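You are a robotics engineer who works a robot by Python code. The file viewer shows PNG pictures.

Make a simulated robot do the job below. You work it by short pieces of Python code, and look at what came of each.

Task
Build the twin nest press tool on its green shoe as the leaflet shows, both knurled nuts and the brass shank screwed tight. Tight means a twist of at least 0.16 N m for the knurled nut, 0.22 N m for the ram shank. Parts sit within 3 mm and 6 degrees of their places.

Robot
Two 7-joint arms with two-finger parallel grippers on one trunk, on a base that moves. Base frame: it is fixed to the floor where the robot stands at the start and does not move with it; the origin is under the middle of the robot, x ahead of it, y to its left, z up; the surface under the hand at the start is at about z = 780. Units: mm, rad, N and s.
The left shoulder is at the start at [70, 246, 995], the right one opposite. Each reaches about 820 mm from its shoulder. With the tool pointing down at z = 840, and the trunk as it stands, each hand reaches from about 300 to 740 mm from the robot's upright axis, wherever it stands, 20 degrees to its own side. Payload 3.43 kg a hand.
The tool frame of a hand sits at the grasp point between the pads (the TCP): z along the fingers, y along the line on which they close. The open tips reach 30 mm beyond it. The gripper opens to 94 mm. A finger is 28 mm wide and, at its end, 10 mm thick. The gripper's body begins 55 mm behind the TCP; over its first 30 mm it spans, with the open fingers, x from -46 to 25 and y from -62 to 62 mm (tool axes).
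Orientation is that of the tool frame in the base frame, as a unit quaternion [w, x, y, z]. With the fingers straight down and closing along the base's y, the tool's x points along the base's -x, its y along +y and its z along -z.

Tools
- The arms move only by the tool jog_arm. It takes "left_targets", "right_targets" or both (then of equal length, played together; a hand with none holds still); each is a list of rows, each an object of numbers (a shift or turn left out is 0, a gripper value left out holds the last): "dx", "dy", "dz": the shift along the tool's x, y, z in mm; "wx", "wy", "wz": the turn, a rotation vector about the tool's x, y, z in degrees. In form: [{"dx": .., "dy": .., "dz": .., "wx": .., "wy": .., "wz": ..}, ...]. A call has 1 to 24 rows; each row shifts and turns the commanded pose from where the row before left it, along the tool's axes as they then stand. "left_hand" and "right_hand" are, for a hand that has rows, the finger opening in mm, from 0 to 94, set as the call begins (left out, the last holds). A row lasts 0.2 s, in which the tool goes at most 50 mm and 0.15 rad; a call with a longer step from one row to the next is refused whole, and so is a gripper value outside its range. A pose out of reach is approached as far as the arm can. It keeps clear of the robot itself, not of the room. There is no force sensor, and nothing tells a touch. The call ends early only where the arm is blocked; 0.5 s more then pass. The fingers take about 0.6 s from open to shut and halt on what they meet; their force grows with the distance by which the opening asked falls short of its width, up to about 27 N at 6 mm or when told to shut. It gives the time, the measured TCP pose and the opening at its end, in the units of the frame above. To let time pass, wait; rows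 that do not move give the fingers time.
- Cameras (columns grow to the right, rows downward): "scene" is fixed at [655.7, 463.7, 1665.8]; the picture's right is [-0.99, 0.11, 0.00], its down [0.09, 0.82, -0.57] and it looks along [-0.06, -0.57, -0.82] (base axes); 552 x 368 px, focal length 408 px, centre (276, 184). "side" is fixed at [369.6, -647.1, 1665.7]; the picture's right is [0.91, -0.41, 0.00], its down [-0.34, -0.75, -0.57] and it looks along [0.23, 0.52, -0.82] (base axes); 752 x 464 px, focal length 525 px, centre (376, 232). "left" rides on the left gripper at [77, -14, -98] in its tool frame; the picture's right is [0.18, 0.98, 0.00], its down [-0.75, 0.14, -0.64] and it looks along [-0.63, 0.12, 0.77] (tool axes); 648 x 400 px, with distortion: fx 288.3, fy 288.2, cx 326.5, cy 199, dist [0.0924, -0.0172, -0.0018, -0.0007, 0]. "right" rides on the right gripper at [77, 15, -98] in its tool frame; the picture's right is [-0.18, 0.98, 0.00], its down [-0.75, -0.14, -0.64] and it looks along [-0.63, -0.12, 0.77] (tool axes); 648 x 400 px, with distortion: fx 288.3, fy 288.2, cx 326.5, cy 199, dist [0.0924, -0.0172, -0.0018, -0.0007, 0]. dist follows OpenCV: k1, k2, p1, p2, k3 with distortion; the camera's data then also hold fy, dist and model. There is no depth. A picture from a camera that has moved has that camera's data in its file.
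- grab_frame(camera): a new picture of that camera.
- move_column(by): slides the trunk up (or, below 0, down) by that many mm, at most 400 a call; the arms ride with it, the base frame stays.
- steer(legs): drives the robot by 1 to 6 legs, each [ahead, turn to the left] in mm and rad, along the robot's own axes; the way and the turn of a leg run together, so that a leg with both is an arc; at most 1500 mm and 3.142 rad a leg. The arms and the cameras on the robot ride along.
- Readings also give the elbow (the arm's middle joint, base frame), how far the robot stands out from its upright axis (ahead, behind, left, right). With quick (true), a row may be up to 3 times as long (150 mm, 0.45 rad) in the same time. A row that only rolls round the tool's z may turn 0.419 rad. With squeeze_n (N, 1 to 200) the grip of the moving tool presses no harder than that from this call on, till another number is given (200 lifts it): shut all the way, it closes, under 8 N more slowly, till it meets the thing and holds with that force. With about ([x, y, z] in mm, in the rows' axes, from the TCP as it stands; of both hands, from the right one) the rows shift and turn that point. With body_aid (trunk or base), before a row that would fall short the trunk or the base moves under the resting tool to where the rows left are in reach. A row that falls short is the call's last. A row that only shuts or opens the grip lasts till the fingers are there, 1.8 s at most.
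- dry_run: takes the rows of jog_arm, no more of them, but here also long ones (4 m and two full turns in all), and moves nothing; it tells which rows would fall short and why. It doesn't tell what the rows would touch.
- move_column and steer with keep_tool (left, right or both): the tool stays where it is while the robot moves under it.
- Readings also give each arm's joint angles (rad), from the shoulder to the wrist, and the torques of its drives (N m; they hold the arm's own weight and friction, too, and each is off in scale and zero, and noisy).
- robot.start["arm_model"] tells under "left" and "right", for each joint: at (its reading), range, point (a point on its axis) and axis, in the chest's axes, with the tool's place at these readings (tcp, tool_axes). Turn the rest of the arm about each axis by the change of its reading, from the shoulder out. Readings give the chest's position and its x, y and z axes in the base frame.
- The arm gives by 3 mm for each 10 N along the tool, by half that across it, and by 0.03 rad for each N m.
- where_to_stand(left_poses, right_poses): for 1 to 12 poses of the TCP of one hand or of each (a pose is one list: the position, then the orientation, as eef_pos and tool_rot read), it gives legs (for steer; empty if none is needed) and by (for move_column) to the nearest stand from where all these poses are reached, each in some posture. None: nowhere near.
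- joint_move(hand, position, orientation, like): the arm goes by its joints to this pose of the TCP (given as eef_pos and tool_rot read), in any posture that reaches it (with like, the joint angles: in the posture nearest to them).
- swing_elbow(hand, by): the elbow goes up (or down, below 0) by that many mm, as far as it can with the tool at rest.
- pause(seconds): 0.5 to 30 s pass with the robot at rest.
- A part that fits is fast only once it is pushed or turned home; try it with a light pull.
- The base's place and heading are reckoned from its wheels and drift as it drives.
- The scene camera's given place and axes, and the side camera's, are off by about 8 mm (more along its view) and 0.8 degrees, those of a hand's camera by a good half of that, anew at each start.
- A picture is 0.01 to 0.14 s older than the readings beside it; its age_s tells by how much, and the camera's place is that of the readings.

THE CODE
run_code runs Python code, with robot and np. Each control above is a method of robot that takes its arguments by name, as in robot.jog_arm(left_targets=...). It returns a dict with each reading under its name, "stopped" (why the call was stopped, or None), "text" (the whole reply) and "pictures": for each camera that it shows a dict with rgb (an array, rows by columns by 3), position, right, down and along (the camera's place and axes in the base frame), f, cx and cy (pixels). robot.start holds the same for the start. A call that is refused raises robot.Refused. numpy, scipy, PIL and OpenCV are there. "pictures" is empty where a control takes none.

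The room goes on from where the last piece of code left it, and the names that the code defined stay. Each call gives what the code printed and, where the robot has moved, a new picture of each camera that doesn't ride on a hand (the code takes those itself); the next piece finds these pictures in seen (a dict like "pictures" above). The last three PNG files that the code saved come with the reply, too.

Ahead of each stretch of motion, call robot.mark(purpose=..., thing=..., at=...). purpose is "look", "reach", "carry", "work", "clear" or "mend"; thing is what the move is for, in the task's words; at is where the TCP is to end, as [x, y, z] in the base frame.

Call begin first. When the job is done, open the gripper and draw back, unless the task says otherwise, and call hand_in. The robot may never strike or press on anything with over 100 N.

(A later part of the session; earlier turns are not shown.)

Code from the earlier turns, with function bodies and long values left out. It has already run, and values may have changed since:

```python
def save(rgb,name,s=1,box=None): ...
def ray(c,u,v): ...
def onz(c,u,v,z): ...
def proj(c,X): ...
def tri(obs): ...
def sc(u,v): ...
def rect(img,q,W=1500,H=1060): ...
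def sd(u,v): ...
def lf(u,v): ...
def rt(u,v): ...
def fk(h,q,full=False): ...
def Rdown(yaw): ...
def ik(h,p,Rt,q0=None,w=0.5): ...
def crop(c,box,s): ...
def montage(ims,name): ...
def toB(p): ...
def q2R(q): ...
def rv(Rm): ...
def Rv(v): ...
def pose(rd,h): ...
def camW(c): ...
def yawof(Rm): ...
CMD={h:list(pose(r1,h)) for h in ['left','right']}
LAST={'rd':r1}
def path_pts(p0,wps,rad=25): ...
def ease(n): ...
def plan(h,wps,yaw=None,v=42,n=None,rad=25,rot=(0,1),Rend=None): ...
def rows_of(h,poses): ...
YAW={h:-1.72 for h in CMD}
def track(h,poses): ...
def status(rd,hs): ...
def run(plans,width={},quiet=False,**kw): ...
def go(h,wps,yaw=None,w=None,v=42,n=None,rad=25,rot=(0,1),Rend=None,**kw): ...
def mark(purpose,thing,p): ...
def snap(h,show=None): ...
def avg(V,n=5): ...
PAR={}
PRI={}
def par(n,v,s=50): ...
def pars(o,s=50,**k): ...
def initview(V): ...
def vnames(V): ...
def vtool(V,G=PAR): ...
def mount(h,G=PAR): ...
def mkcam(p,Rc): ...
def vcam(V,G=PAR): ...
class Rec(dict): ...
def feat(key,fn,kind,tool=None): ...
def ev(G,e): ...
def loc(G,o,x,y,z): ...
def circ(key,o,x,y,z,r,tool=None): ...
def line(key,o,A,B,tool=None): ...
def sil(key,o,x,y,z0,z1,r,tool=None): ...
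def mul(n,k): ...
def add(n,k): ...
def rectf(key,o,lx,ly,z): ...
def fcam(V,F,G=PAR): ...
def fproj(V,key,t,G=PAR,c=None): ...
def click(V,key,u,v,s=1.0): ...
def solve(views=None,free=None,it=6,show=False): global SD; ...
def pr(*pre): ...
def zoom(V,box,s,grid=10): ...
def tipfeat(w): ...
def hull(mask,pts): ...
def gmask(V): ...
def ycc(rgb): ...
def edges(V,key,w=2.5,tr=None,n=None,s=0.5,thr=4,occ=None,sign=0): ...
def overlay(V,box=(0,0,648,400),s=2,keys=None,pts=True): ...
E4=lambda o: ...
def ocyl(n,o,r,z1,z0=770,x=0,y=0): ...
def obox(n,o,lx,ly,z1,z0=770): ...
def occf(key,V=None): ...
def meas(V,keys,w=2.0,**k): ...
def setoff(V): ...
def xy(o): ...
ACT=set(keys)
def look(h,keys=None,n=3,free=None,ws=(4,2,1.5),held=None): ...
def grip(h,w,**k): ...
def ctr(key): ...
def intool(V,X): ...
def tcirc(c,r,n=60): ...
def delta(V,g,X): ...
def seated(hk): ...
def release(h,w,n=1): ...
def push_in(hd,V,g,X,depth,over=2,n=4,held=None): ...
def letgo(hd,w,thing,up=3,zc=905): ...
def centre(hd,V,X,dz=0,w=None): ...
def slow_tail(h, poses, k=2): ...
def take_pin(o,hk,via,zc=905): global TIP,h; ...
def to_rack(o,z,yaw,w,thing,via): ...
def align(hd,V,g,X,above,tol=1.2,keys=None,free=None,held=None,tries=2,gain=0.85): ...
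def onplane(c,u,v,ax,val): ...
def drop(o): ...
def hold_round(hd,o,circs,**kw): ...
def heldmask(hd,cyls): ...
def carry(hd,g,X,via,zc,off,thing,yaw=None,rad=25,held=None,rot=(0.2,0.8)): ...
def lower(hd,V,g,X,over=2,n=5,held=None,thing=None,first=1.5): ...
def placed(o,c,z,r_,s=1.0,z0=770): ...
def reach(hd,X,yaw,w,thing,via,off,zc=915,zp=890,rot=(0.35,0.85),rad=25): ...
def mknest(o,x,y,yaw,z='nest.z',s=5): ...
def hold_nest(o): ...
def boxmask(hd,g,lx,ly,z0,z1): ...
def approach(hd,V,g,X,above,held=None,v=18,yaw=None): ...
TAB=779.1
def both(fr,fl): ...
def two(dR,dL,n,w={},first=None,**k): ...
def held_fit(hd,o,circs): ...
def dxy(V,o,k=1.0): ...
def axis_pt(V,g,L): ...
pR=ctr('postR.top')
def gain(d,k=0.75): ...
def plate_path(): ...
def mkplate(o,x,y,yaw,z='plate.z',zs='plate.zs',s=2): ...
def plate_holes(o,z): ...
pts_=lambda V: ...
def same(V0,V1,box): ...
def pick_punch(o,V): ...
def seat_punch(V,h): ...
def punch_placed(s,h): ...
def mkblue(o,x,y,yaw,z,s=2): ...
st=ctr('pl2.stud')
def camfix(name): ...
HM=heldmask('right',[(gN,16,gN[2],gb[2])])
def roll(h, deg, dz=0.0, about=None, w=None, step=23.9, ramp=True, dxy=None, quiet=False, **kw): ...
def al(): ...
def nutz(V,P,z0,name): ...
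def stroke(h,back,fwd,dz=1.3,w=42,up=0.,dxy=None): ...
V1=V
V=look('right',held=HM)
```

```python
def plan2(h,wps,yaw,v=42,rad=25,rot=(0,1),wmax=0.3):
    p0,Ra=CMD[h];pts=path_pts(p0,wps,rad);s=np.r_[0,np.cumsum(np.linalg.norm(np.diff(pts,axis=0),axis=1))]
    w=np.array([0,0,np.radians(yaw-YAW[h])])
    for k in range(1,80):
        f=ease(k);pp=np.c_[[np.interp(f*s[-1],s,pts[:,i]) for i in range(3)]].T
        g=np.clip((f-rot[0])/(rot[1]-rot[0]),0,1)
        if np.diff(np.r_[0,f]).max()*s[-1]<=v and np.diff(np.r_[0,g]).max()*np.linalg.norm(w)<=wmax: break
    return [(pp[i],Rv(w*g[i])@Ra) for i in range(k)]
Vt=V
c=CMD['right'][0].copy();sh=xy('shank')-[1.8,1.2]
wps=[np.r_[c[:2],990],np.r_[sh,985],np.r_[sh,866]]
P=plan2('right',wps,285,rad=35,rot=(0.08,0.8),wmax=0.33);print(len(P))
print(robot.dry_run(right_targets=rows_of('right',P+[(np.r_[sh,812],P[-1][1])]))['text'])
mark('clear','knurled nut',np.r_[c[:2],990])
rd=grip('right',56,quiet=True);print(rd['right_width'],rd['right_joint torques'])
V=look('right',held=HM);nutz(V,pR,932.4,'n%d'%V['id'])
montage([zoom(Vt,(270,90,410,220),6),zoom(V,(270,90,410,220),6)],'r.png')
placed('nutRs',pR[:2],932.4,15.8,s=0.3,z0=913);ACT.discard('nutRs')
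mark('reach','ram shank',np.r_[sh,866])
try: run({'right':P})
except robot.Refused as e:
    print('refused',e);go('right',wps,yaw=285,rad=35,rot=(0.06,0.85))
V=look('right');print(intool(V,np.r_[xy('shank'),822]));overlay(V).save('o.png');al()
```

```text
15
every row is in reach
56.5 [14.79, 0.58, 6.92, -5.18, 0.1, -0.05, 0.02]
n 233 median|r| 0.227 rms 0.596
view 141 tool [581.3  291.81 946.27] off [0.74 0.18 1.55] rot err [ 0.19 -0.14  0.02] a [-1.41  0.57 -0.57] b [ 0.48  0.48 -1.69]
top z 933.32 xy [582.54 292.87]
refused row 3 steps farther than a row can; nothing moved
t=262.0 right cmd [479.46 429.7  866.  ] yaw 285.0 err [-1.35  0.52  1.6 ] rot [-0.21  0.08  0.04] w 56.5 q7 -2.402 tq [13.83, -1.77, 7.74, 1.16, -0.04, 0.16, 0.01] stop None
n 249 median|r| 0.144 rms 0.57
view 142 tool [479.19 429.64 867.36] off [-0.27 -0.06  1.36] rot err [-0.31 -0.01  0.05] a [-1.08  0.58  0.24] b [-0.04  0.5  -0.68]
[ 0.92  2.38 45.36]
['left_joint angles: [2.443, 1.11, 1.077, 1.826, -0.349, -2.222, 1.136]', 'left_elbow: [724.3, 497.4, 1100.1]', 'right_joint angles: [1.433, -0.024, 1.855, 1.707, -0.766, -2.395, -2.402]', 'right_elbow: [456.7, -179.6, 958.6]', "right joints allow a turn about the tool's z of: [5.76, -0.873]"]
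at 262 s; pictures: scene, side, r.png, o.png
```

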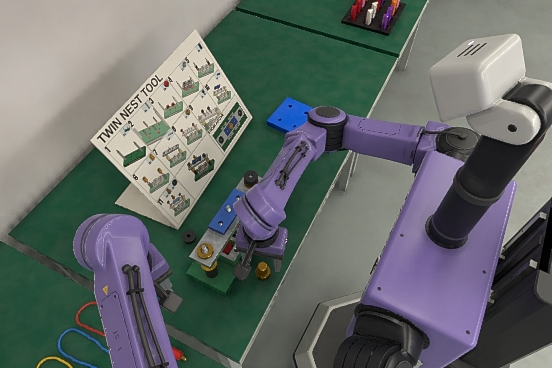

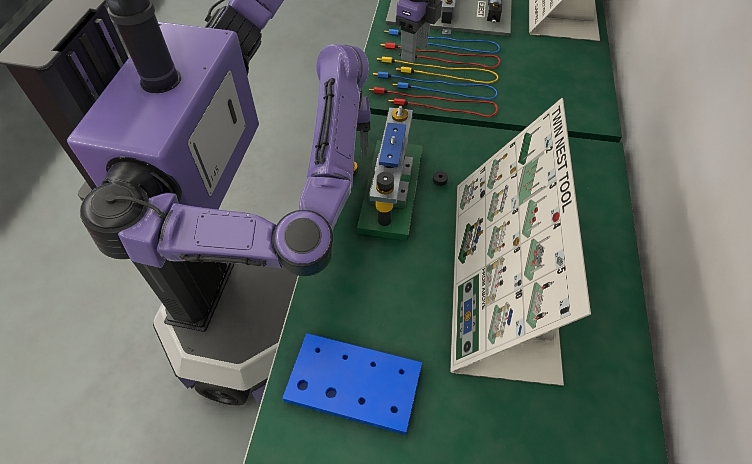

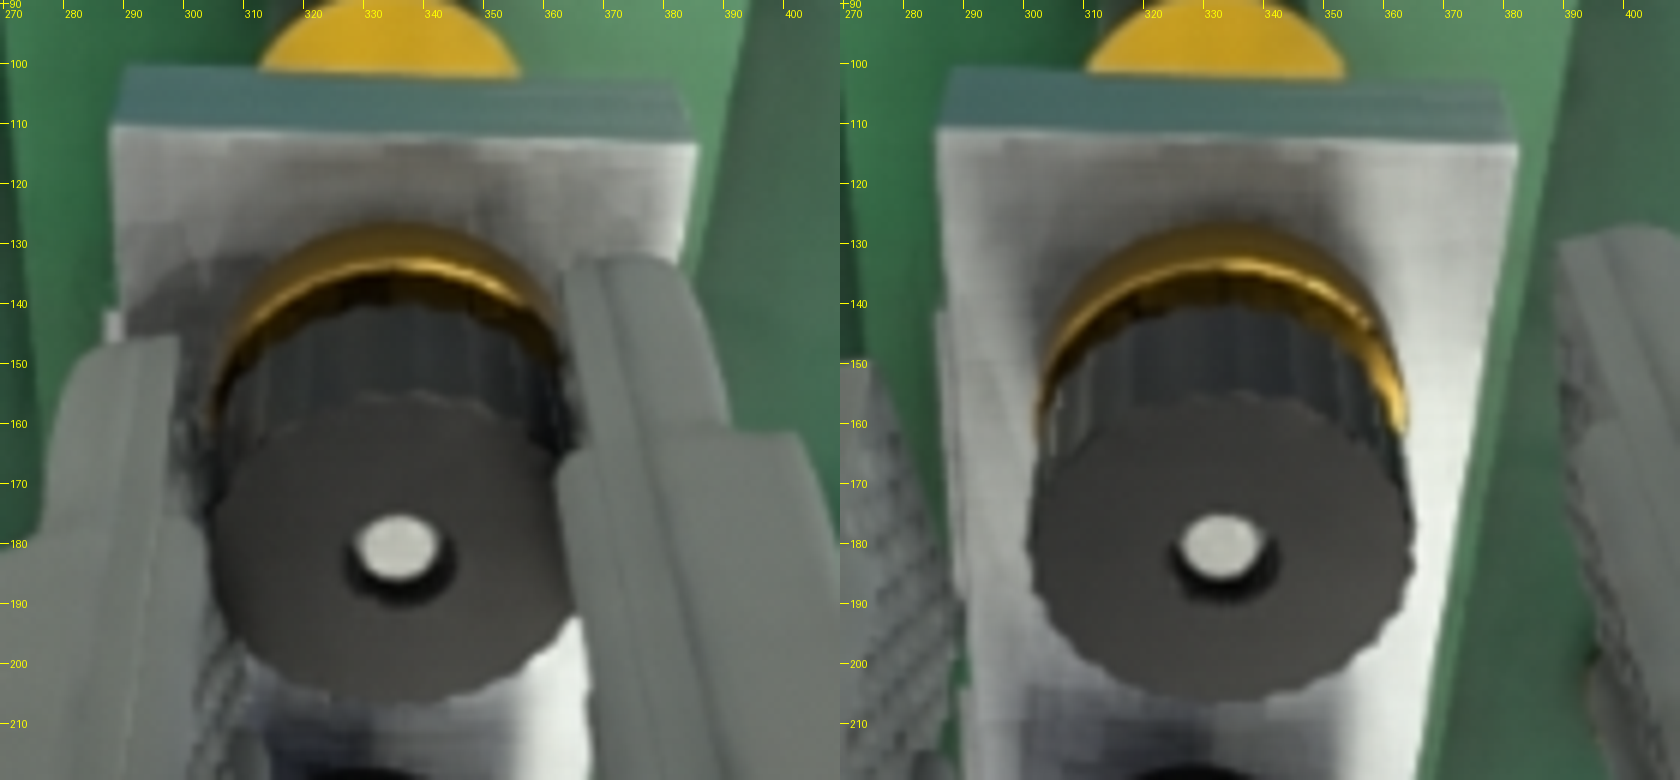

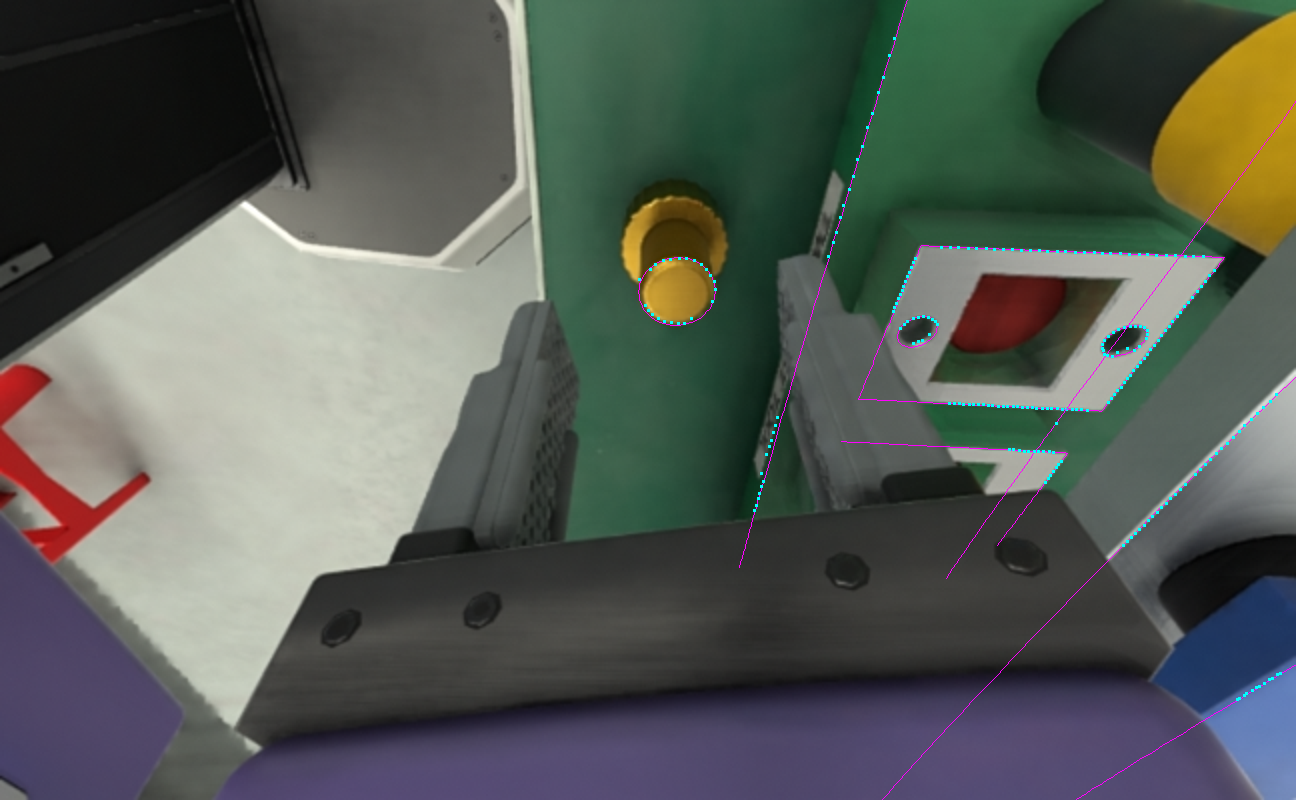

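```python
print(PRI['shank.zf'],PRI['shank.R'],PRI['shank.x'],PRI['shank.z'])
PRI['shank.zf']=(793,3);PRI['shank.R']=(19.5,2)
for w in (3,2,1.5):
    def occ_stem(X,V=V):
        return np.ones(len(X),bool)
    edges(V,'shank.f',w=w,tr='near');solve([V['id']],['shank.zf','shank.R'],it=3)
print(PAR['shank.zf'],PAR['shank.R'])
circ('shank.b','shank',0,0,TAB,'shank.R')
overlay(V,(290,75,390,175),9,keys=['shank','shank.f','shank.b']).save('r.png')
```

```text
(797.0, 50) (16.0, 50) (484.0, 50) (822.0, 50)
783.5178007057664 17.926810709540398
at 262 s; pictures: r.png
```

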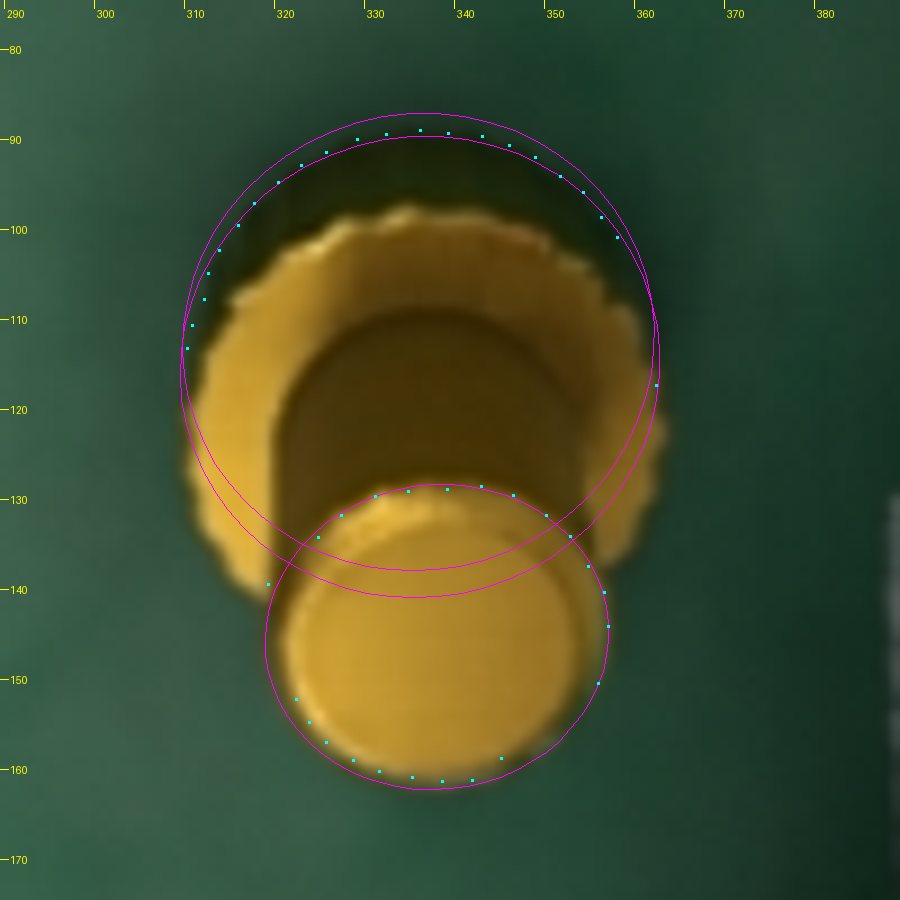

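```python
PAR['shank.zf']=795;PAR['shank.R']=17;PRI['shank.zf']=(795,4);PRI['shank.R']=(17,2)
for w in (2.5,2,1.5):
    edges(V,'shank.f',w=w,tr='near');solve([V['id']],['shank.zf','shank.R'],it=3)
print(PAR['shank.zf'],PAR['shank.R'])
overlay(V,(290,75,390,175),9,keys=['shank','shank.f','shank.b']).save('r.png')
```

```text
793.5408621784063 16.787404323031918
at 262 s; pictures: r.png
```

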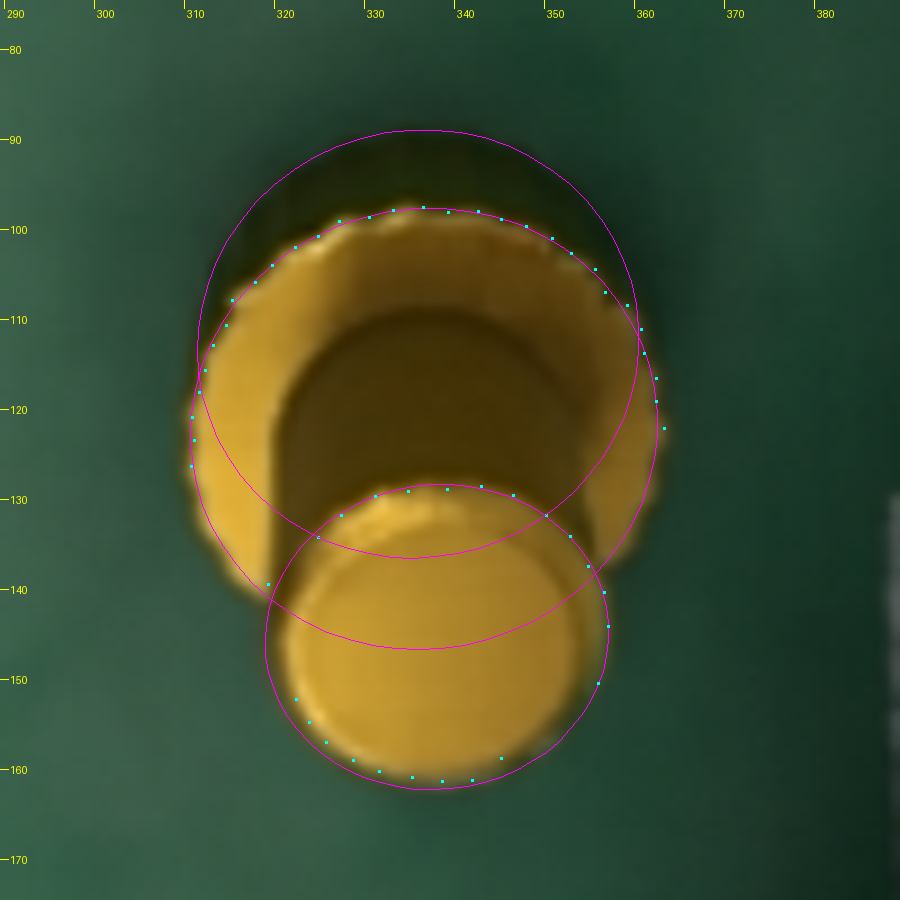

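```python
ACT.add('shank.f');ocyl('shank.s','shank',11.2,822,793)
tg=np.r_[xy('shank'),812.3];mark('reach','ram shank',tg)
d=tg-vtool(V)[0]
run({'right':slow_tail('right',plan('right',[CMD['right'][0]+[0.9*d[0],0.9*d[1],-10],CMD['right'][0]+gain(d,0.9)],n=4,rad=2),1)},{'right':50})
V=look('right');print(intool(V,np.r_[xy('shank'),793.5]))
overlay(V,(220,80,460,300),4).save('r.png')
```

```text
t=263.3 right cmd [481.32 430.83 810.94] yaw 285.0 err [-0.   -0.01  0.56] rot [-0.21  0.08  0.04] w 49.4 q7 -2.477 tq [13.61, -3.99, 7.7, 1.74, -0.05, 0.1, -0.01] stop None
n 190 median|r| 0.187 rms 0.493
view 143 tool [482.65 430.87 811.93] off [1.33 0.03 0.99] rot err [-0.24  0.19 -0.  ] a [-1.33 -0.04 -0.43] b [-0.31  1.06 -0.12]
[ 0.45 -1.26 18.43]
at 263 s; pictures: scene, side, r.png
```

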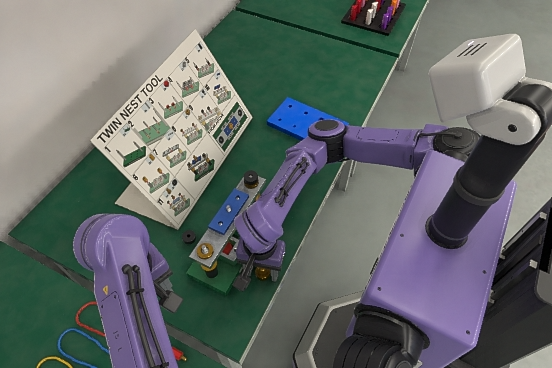

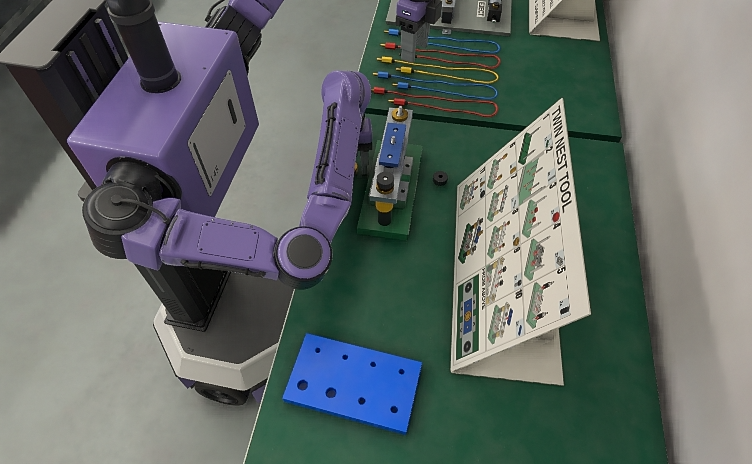

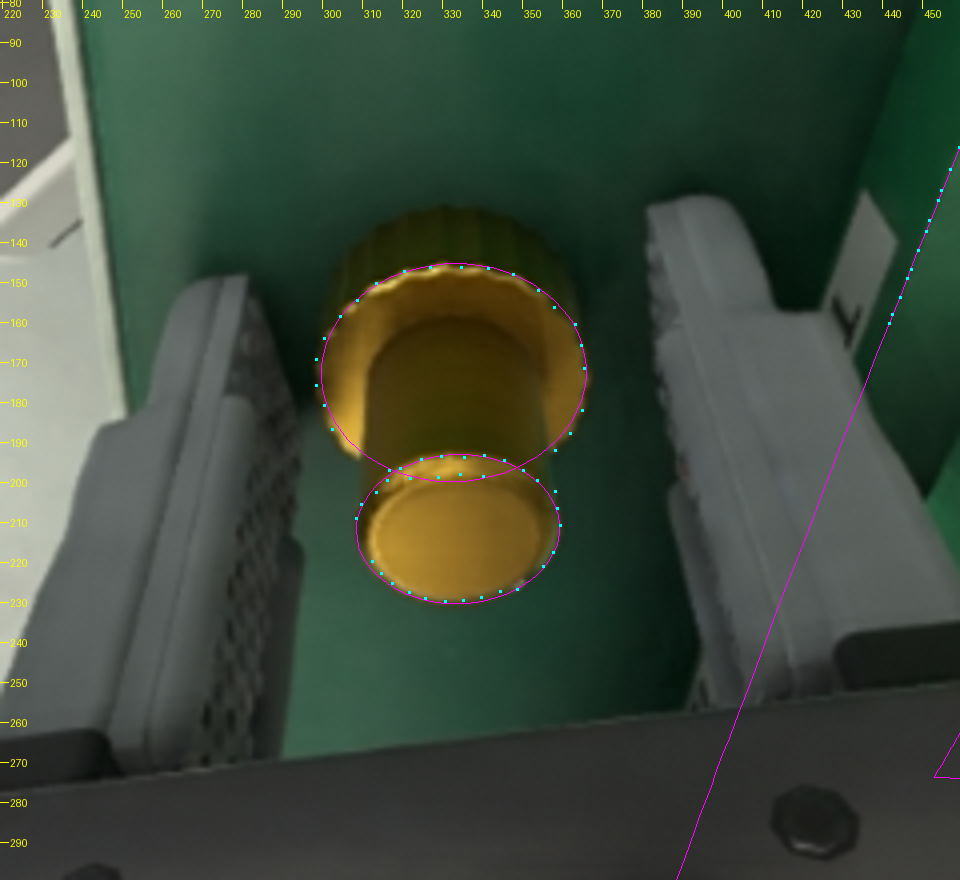

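```python
V,gS=hold_round('right','shank',[('shank.zf','shank.R'),('shank.z','shank.r')])
overlay(V,(220,80,460,300),4).save('r.png');status(LAST['rd'],['right'])
Vg=V
```

```text
n 192 median|r| 0.225 rms 0.577
view 144 tool [482.9  431.09 812.27] off [1.58 0.25 1.33] rot err [-0.25  0.2  -0.01] a [-1.36 -0.23 -0.47] b [-0.22  0.93 -0.06]
grip [ 0.4  -0.21 18.72] shifted [1.27 0.43] w 32.9
t=264.2 right cmd [481.32 430.83 810.94] yaw 285.0 err [0.22 0.02 0.86] rot [-0.21  0.08  0.04] w 32.9 q7 -2.468 tq [14.36, -3.55, 7.61, 2.58, 0.12, 0.18, 0.07] stop None
at 264 s; pictures: scene, side, r.png
```

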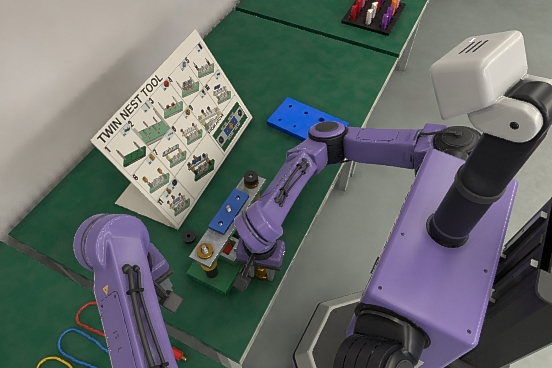

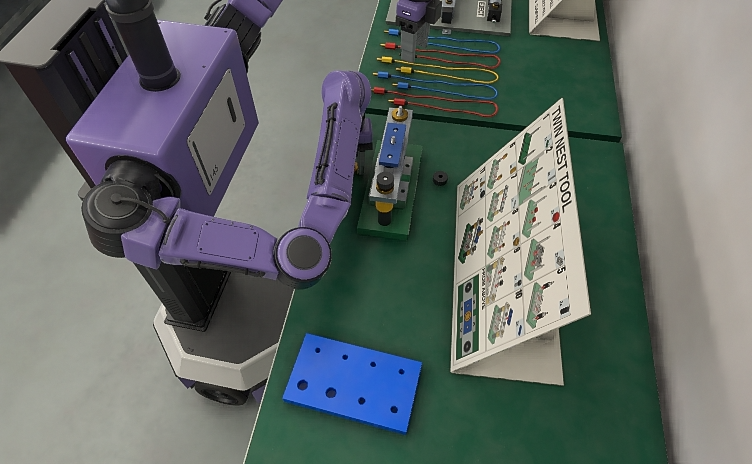

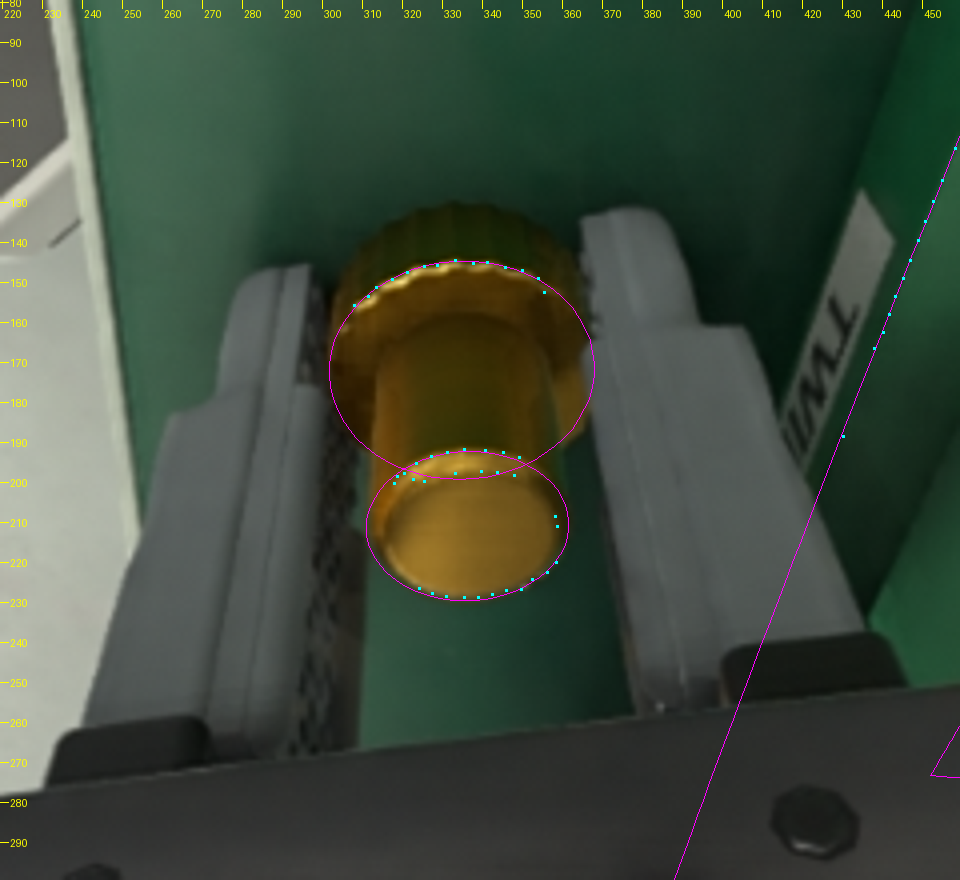

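```python
gbS=axis_pt(V,gS,14.4);print(gbS)
HS=heldmask('right',[(gS,17,gS[2],gbS[2]),(gS,11,gS[2]-28.5,gS[2])])
V=carry('right',gbS,st+[0,0,4],[],994,np.array([1.7,1.2,1.8]),'ram shank',rad=30,held=HS)
print('slip',same(Vg,V,(312,140,362,232)))
overlay(V).save('o.png');montage([zoom(Vg,(270,100,410,240),6),zoom(V,(270,100,410,240),6)],'r.png');al()
```

```text
[ 0.45 -0.15 33.12]
t=266.9 right cmd [579.97 389.05 975.77] yaw 285.0 err [1.64 3.88 0.93] rot [ 0.07 -0.15  0.14] w 32.9 q7 -2.597 tq [17.41, 0.55, 7.82, 0.22, 0.09, 0.16, 0.07] stop None
n 324 median|r| 0.158 rms 0.369
view 145 tool [582.18 392.85 977.66] off [2.21 3.81 1.89] rot err [-0.19 -0.14  0.12] a [-0.57  0.08 -0.96] b [ 0.21  0.1  -0.17]
to place [-0.6  -2.5  -0.09]
slip [-0.36  0.44]
['left_joint angles: [2.435, 1.117, 1.079, 1.834, -0.365, -2.21, 1.131]', 'left_elbow: [726.2, 497.9, 1101.7]', 'right_joint angles: [1.674, 0.005, 1.953, 1.344, -0.51, -2.578, -2.597]', 'right_elbow: [449.3, -187.9, 1038.9]', "right joints allow a turn about the tool's z of: [5.585, -0.524]"]
at 267 s; pictures: scene, side, o.png, r.png
```

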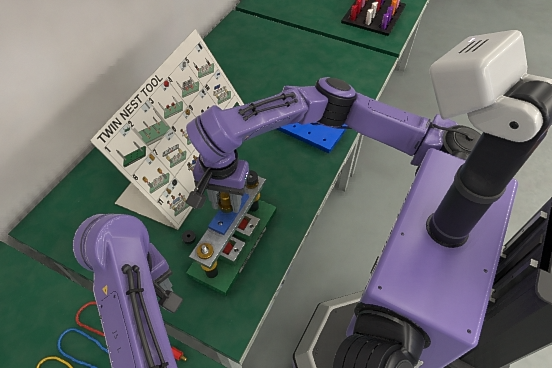

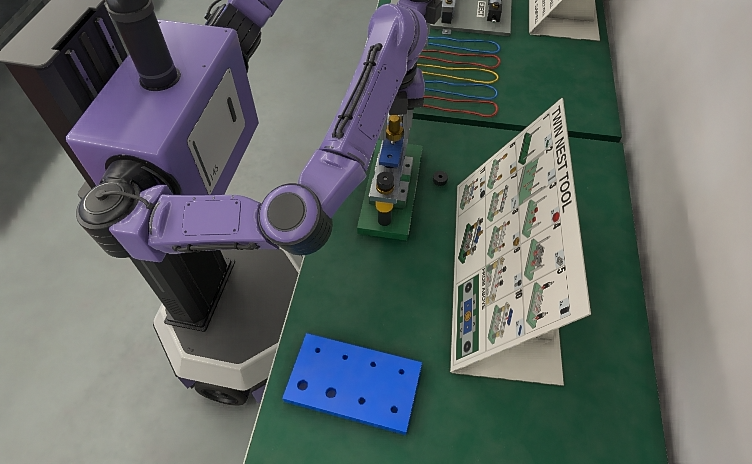

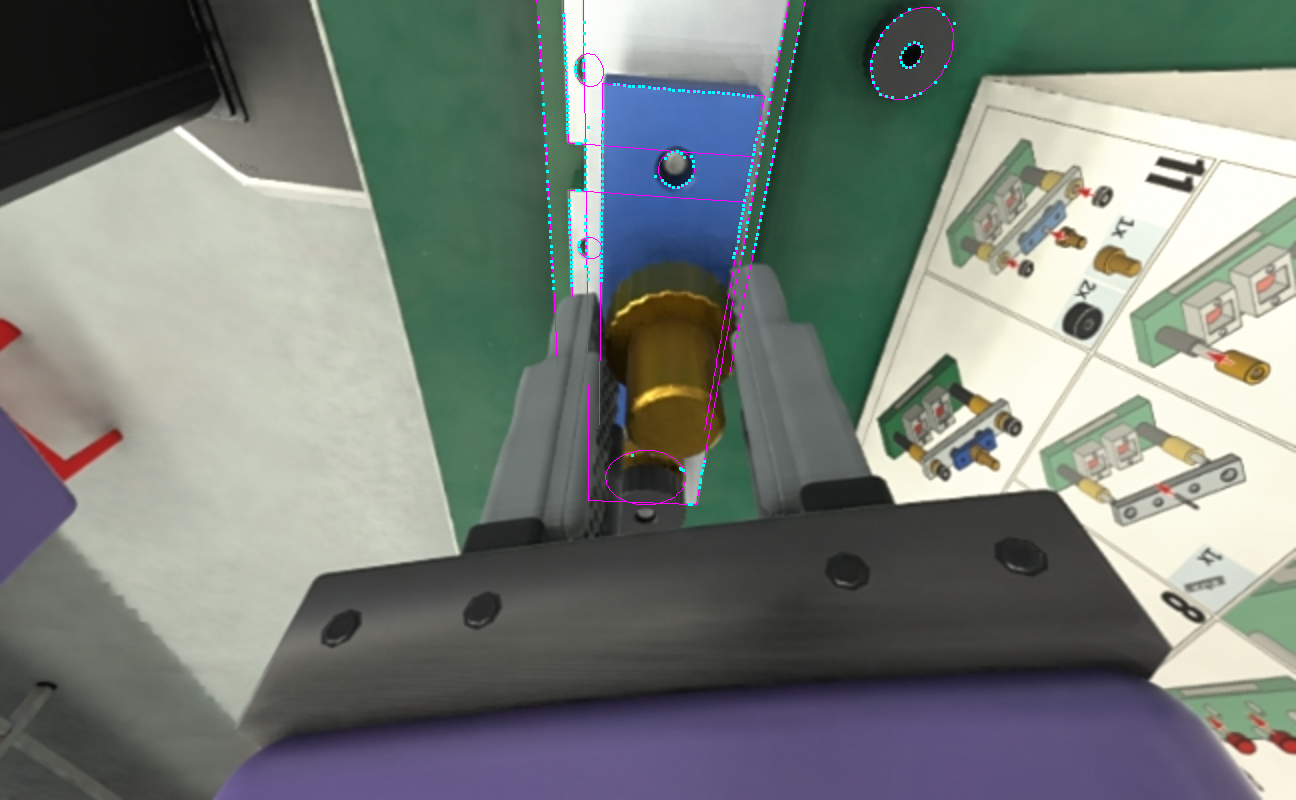

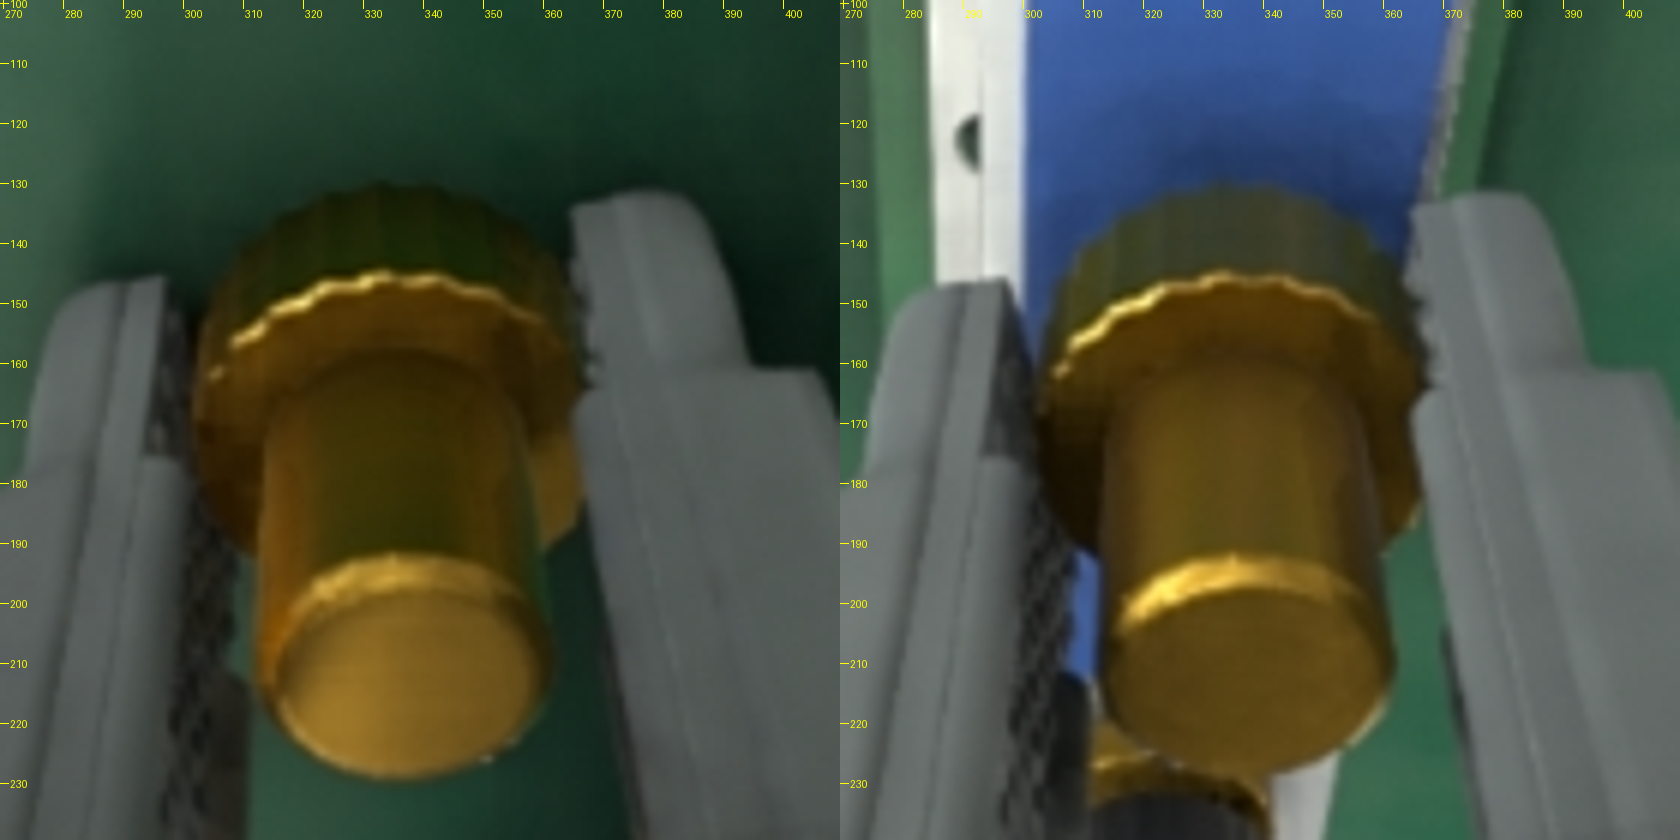

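```python
Vh=V
d=delta(V,gbS,st);c=CMD['right'][0];mark('work','ram shank',c+[d[0],d[1],-12])
go('right',[c+[0.75*d[0],0.75*d[1],-2]],n=2)
V=look('right',held=HS);print('to stud top',delta(V,gbS,st))
```

```text
t=267.7 right cmd [579.52 387.18 973.77] yaw 285.0 err [-0.22  3.1   1.63] rot [ 0.07 -0.15  0.14] w 32.9 q7 -2.595 tq [16.76, 0.47, 7.72, 0.29, 0.08, 0.13, 0.05] stop None
n 329 median|r| 0.189 rms 0.439
view 146 tool [580.71 389.82 975.14] off [1.19 2.65 1.37] rot err [-0.12 -0.14  0.1 ] a [-1.41  0.46  0.26] b [-1.59 -0.78 -0.12]
to stud top [ 0.88  0.49 -1.57]
at 268 s; pictures: scene, side
```

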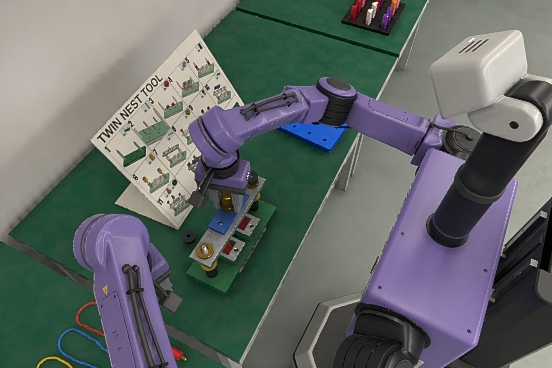

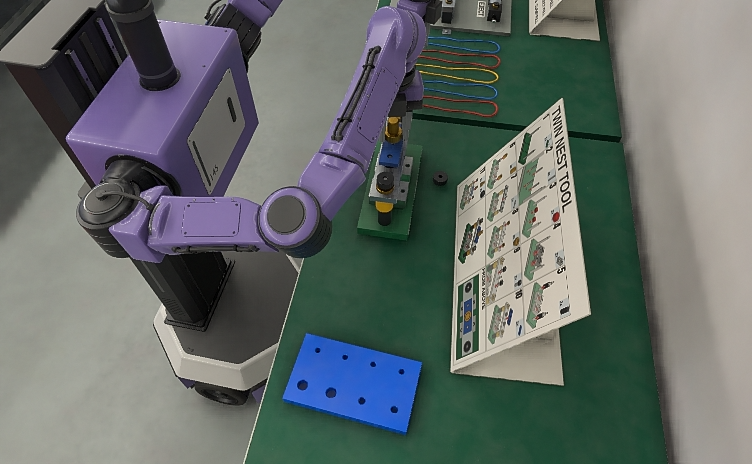

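```python
c=CMD['right'][0]
go('right',[c+[0.5,0.5,-1.5],c+[0.5,0.7,-10]],n=4,rad=1)
V=look('right',held=HS);print('shank bottom',vtool(V)[0]+vtool(V)[1]@gbS,'slip',same(Vh,V,(312,140,362,232)))
montage([zoom(Vh,(270,100,410,240),6),zoom(V,(270,100,410,240),6)],'r.png')
```

```text
t=268.8 right cmd [580.02 387.88 963.77] yaw 285.0 err [1.43 0.48 1.23] rot [ 0.11 -0.04 -0.02] w 33.1 q7 -2.601 tq [15.76, 1.03, 7.1, 0.52, 0.01, -0.13, 0.03] stop None
n 339 median|r| 0.155 rms 0.508
view 147 tool [581.41 390.13 965.44] off [1.38 2.25 1.67] rot err [-0.18 -0.09  0.04] a [ 0.04 -1.77 -0.44] b [-0.76 -0.46 -0.05]
shank bottom [581.2  390.41 932.32] slip [ 0.07 -1.39]
at 269 s; pictures: scene, side, r.png
```

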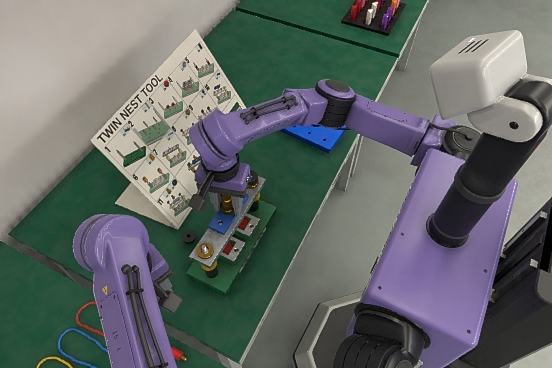

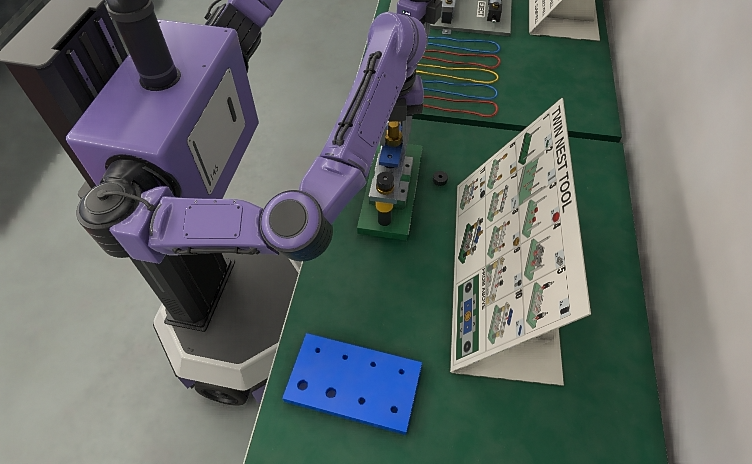

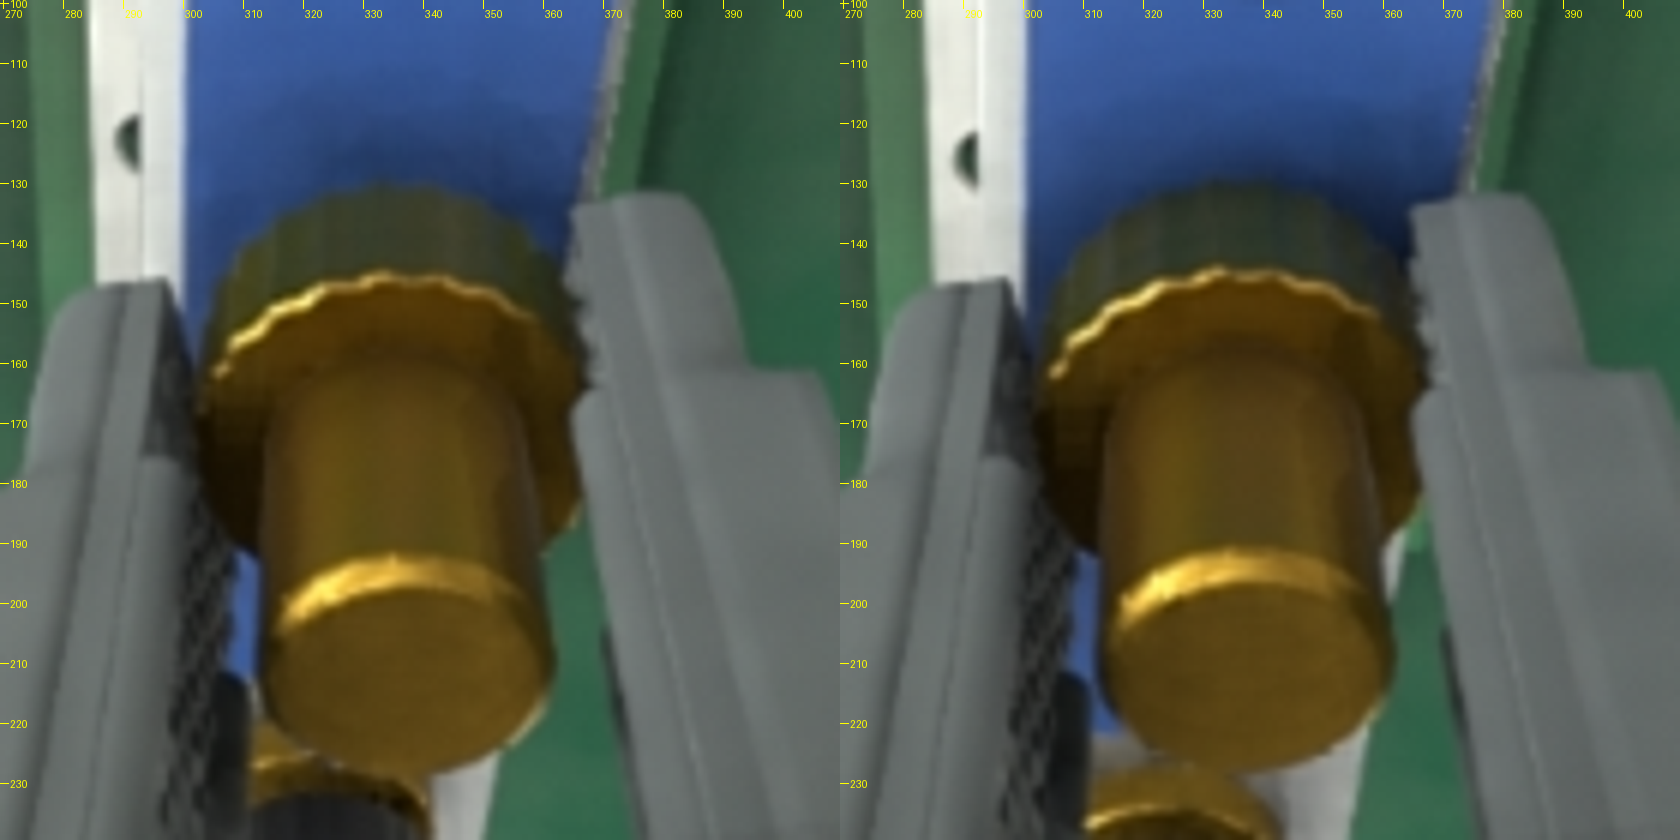

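```python
V1=V
roll('right',355,dz=3.0,about=[0.6,-0.15,25],dxy=[-0.2,0.4])
V=look('right',held=HS);print('shank bottom',vtool(V)[0]+vtool(V)[1]@gbS,'slip',same(V1,V,(312,140,362,232)))
montage([zoom(V1,(270,100,410,240),6),zoom(V,(270,100,410,240),6)],'r.png');overlay(V).save('o.png');al()
```

```text
t=272.5 right cmd [579.87 388.3  960.77] yaw -70.0 err [1.19 0.99 2.73] rot [ 0.11 -0.4  -0.12] w 32.5 q7 2.459 tq [12.65, 6.6, 1.32, -6.74, 0.18, -0.42, 0.09] stop None
n 303 median|r| 0.149 rms 0.439
view 148 tool [581.44 389.89 963.79] off [1.58 1.59 3.02] rot err [-0.29 -0.37 -0.03] a [-0.39 -0.6  -0.29] b [ 0.18 -1.11  0.36]
shank bottom [581.37 390.1  930.67] slip [ 0.01 -0.06]
['left_joint angles: [2.438, 1.115, 1.079, 1.831, -0.36, -2.215, 1.133]', 'left_elbow: [725.0, 497.0, 1101.3]', 'right_joint angles: [2.637, -0.209, 0.763, 1.384, 0.213, -1.487, 2.459]', 'right_elbow: [375.2, -64.8, 1228.3]', "right joints allow a turn about the tool's z of: [0.524, -6.283]"]
at 273 s; pictures: scene, side, r.png, o.png
```

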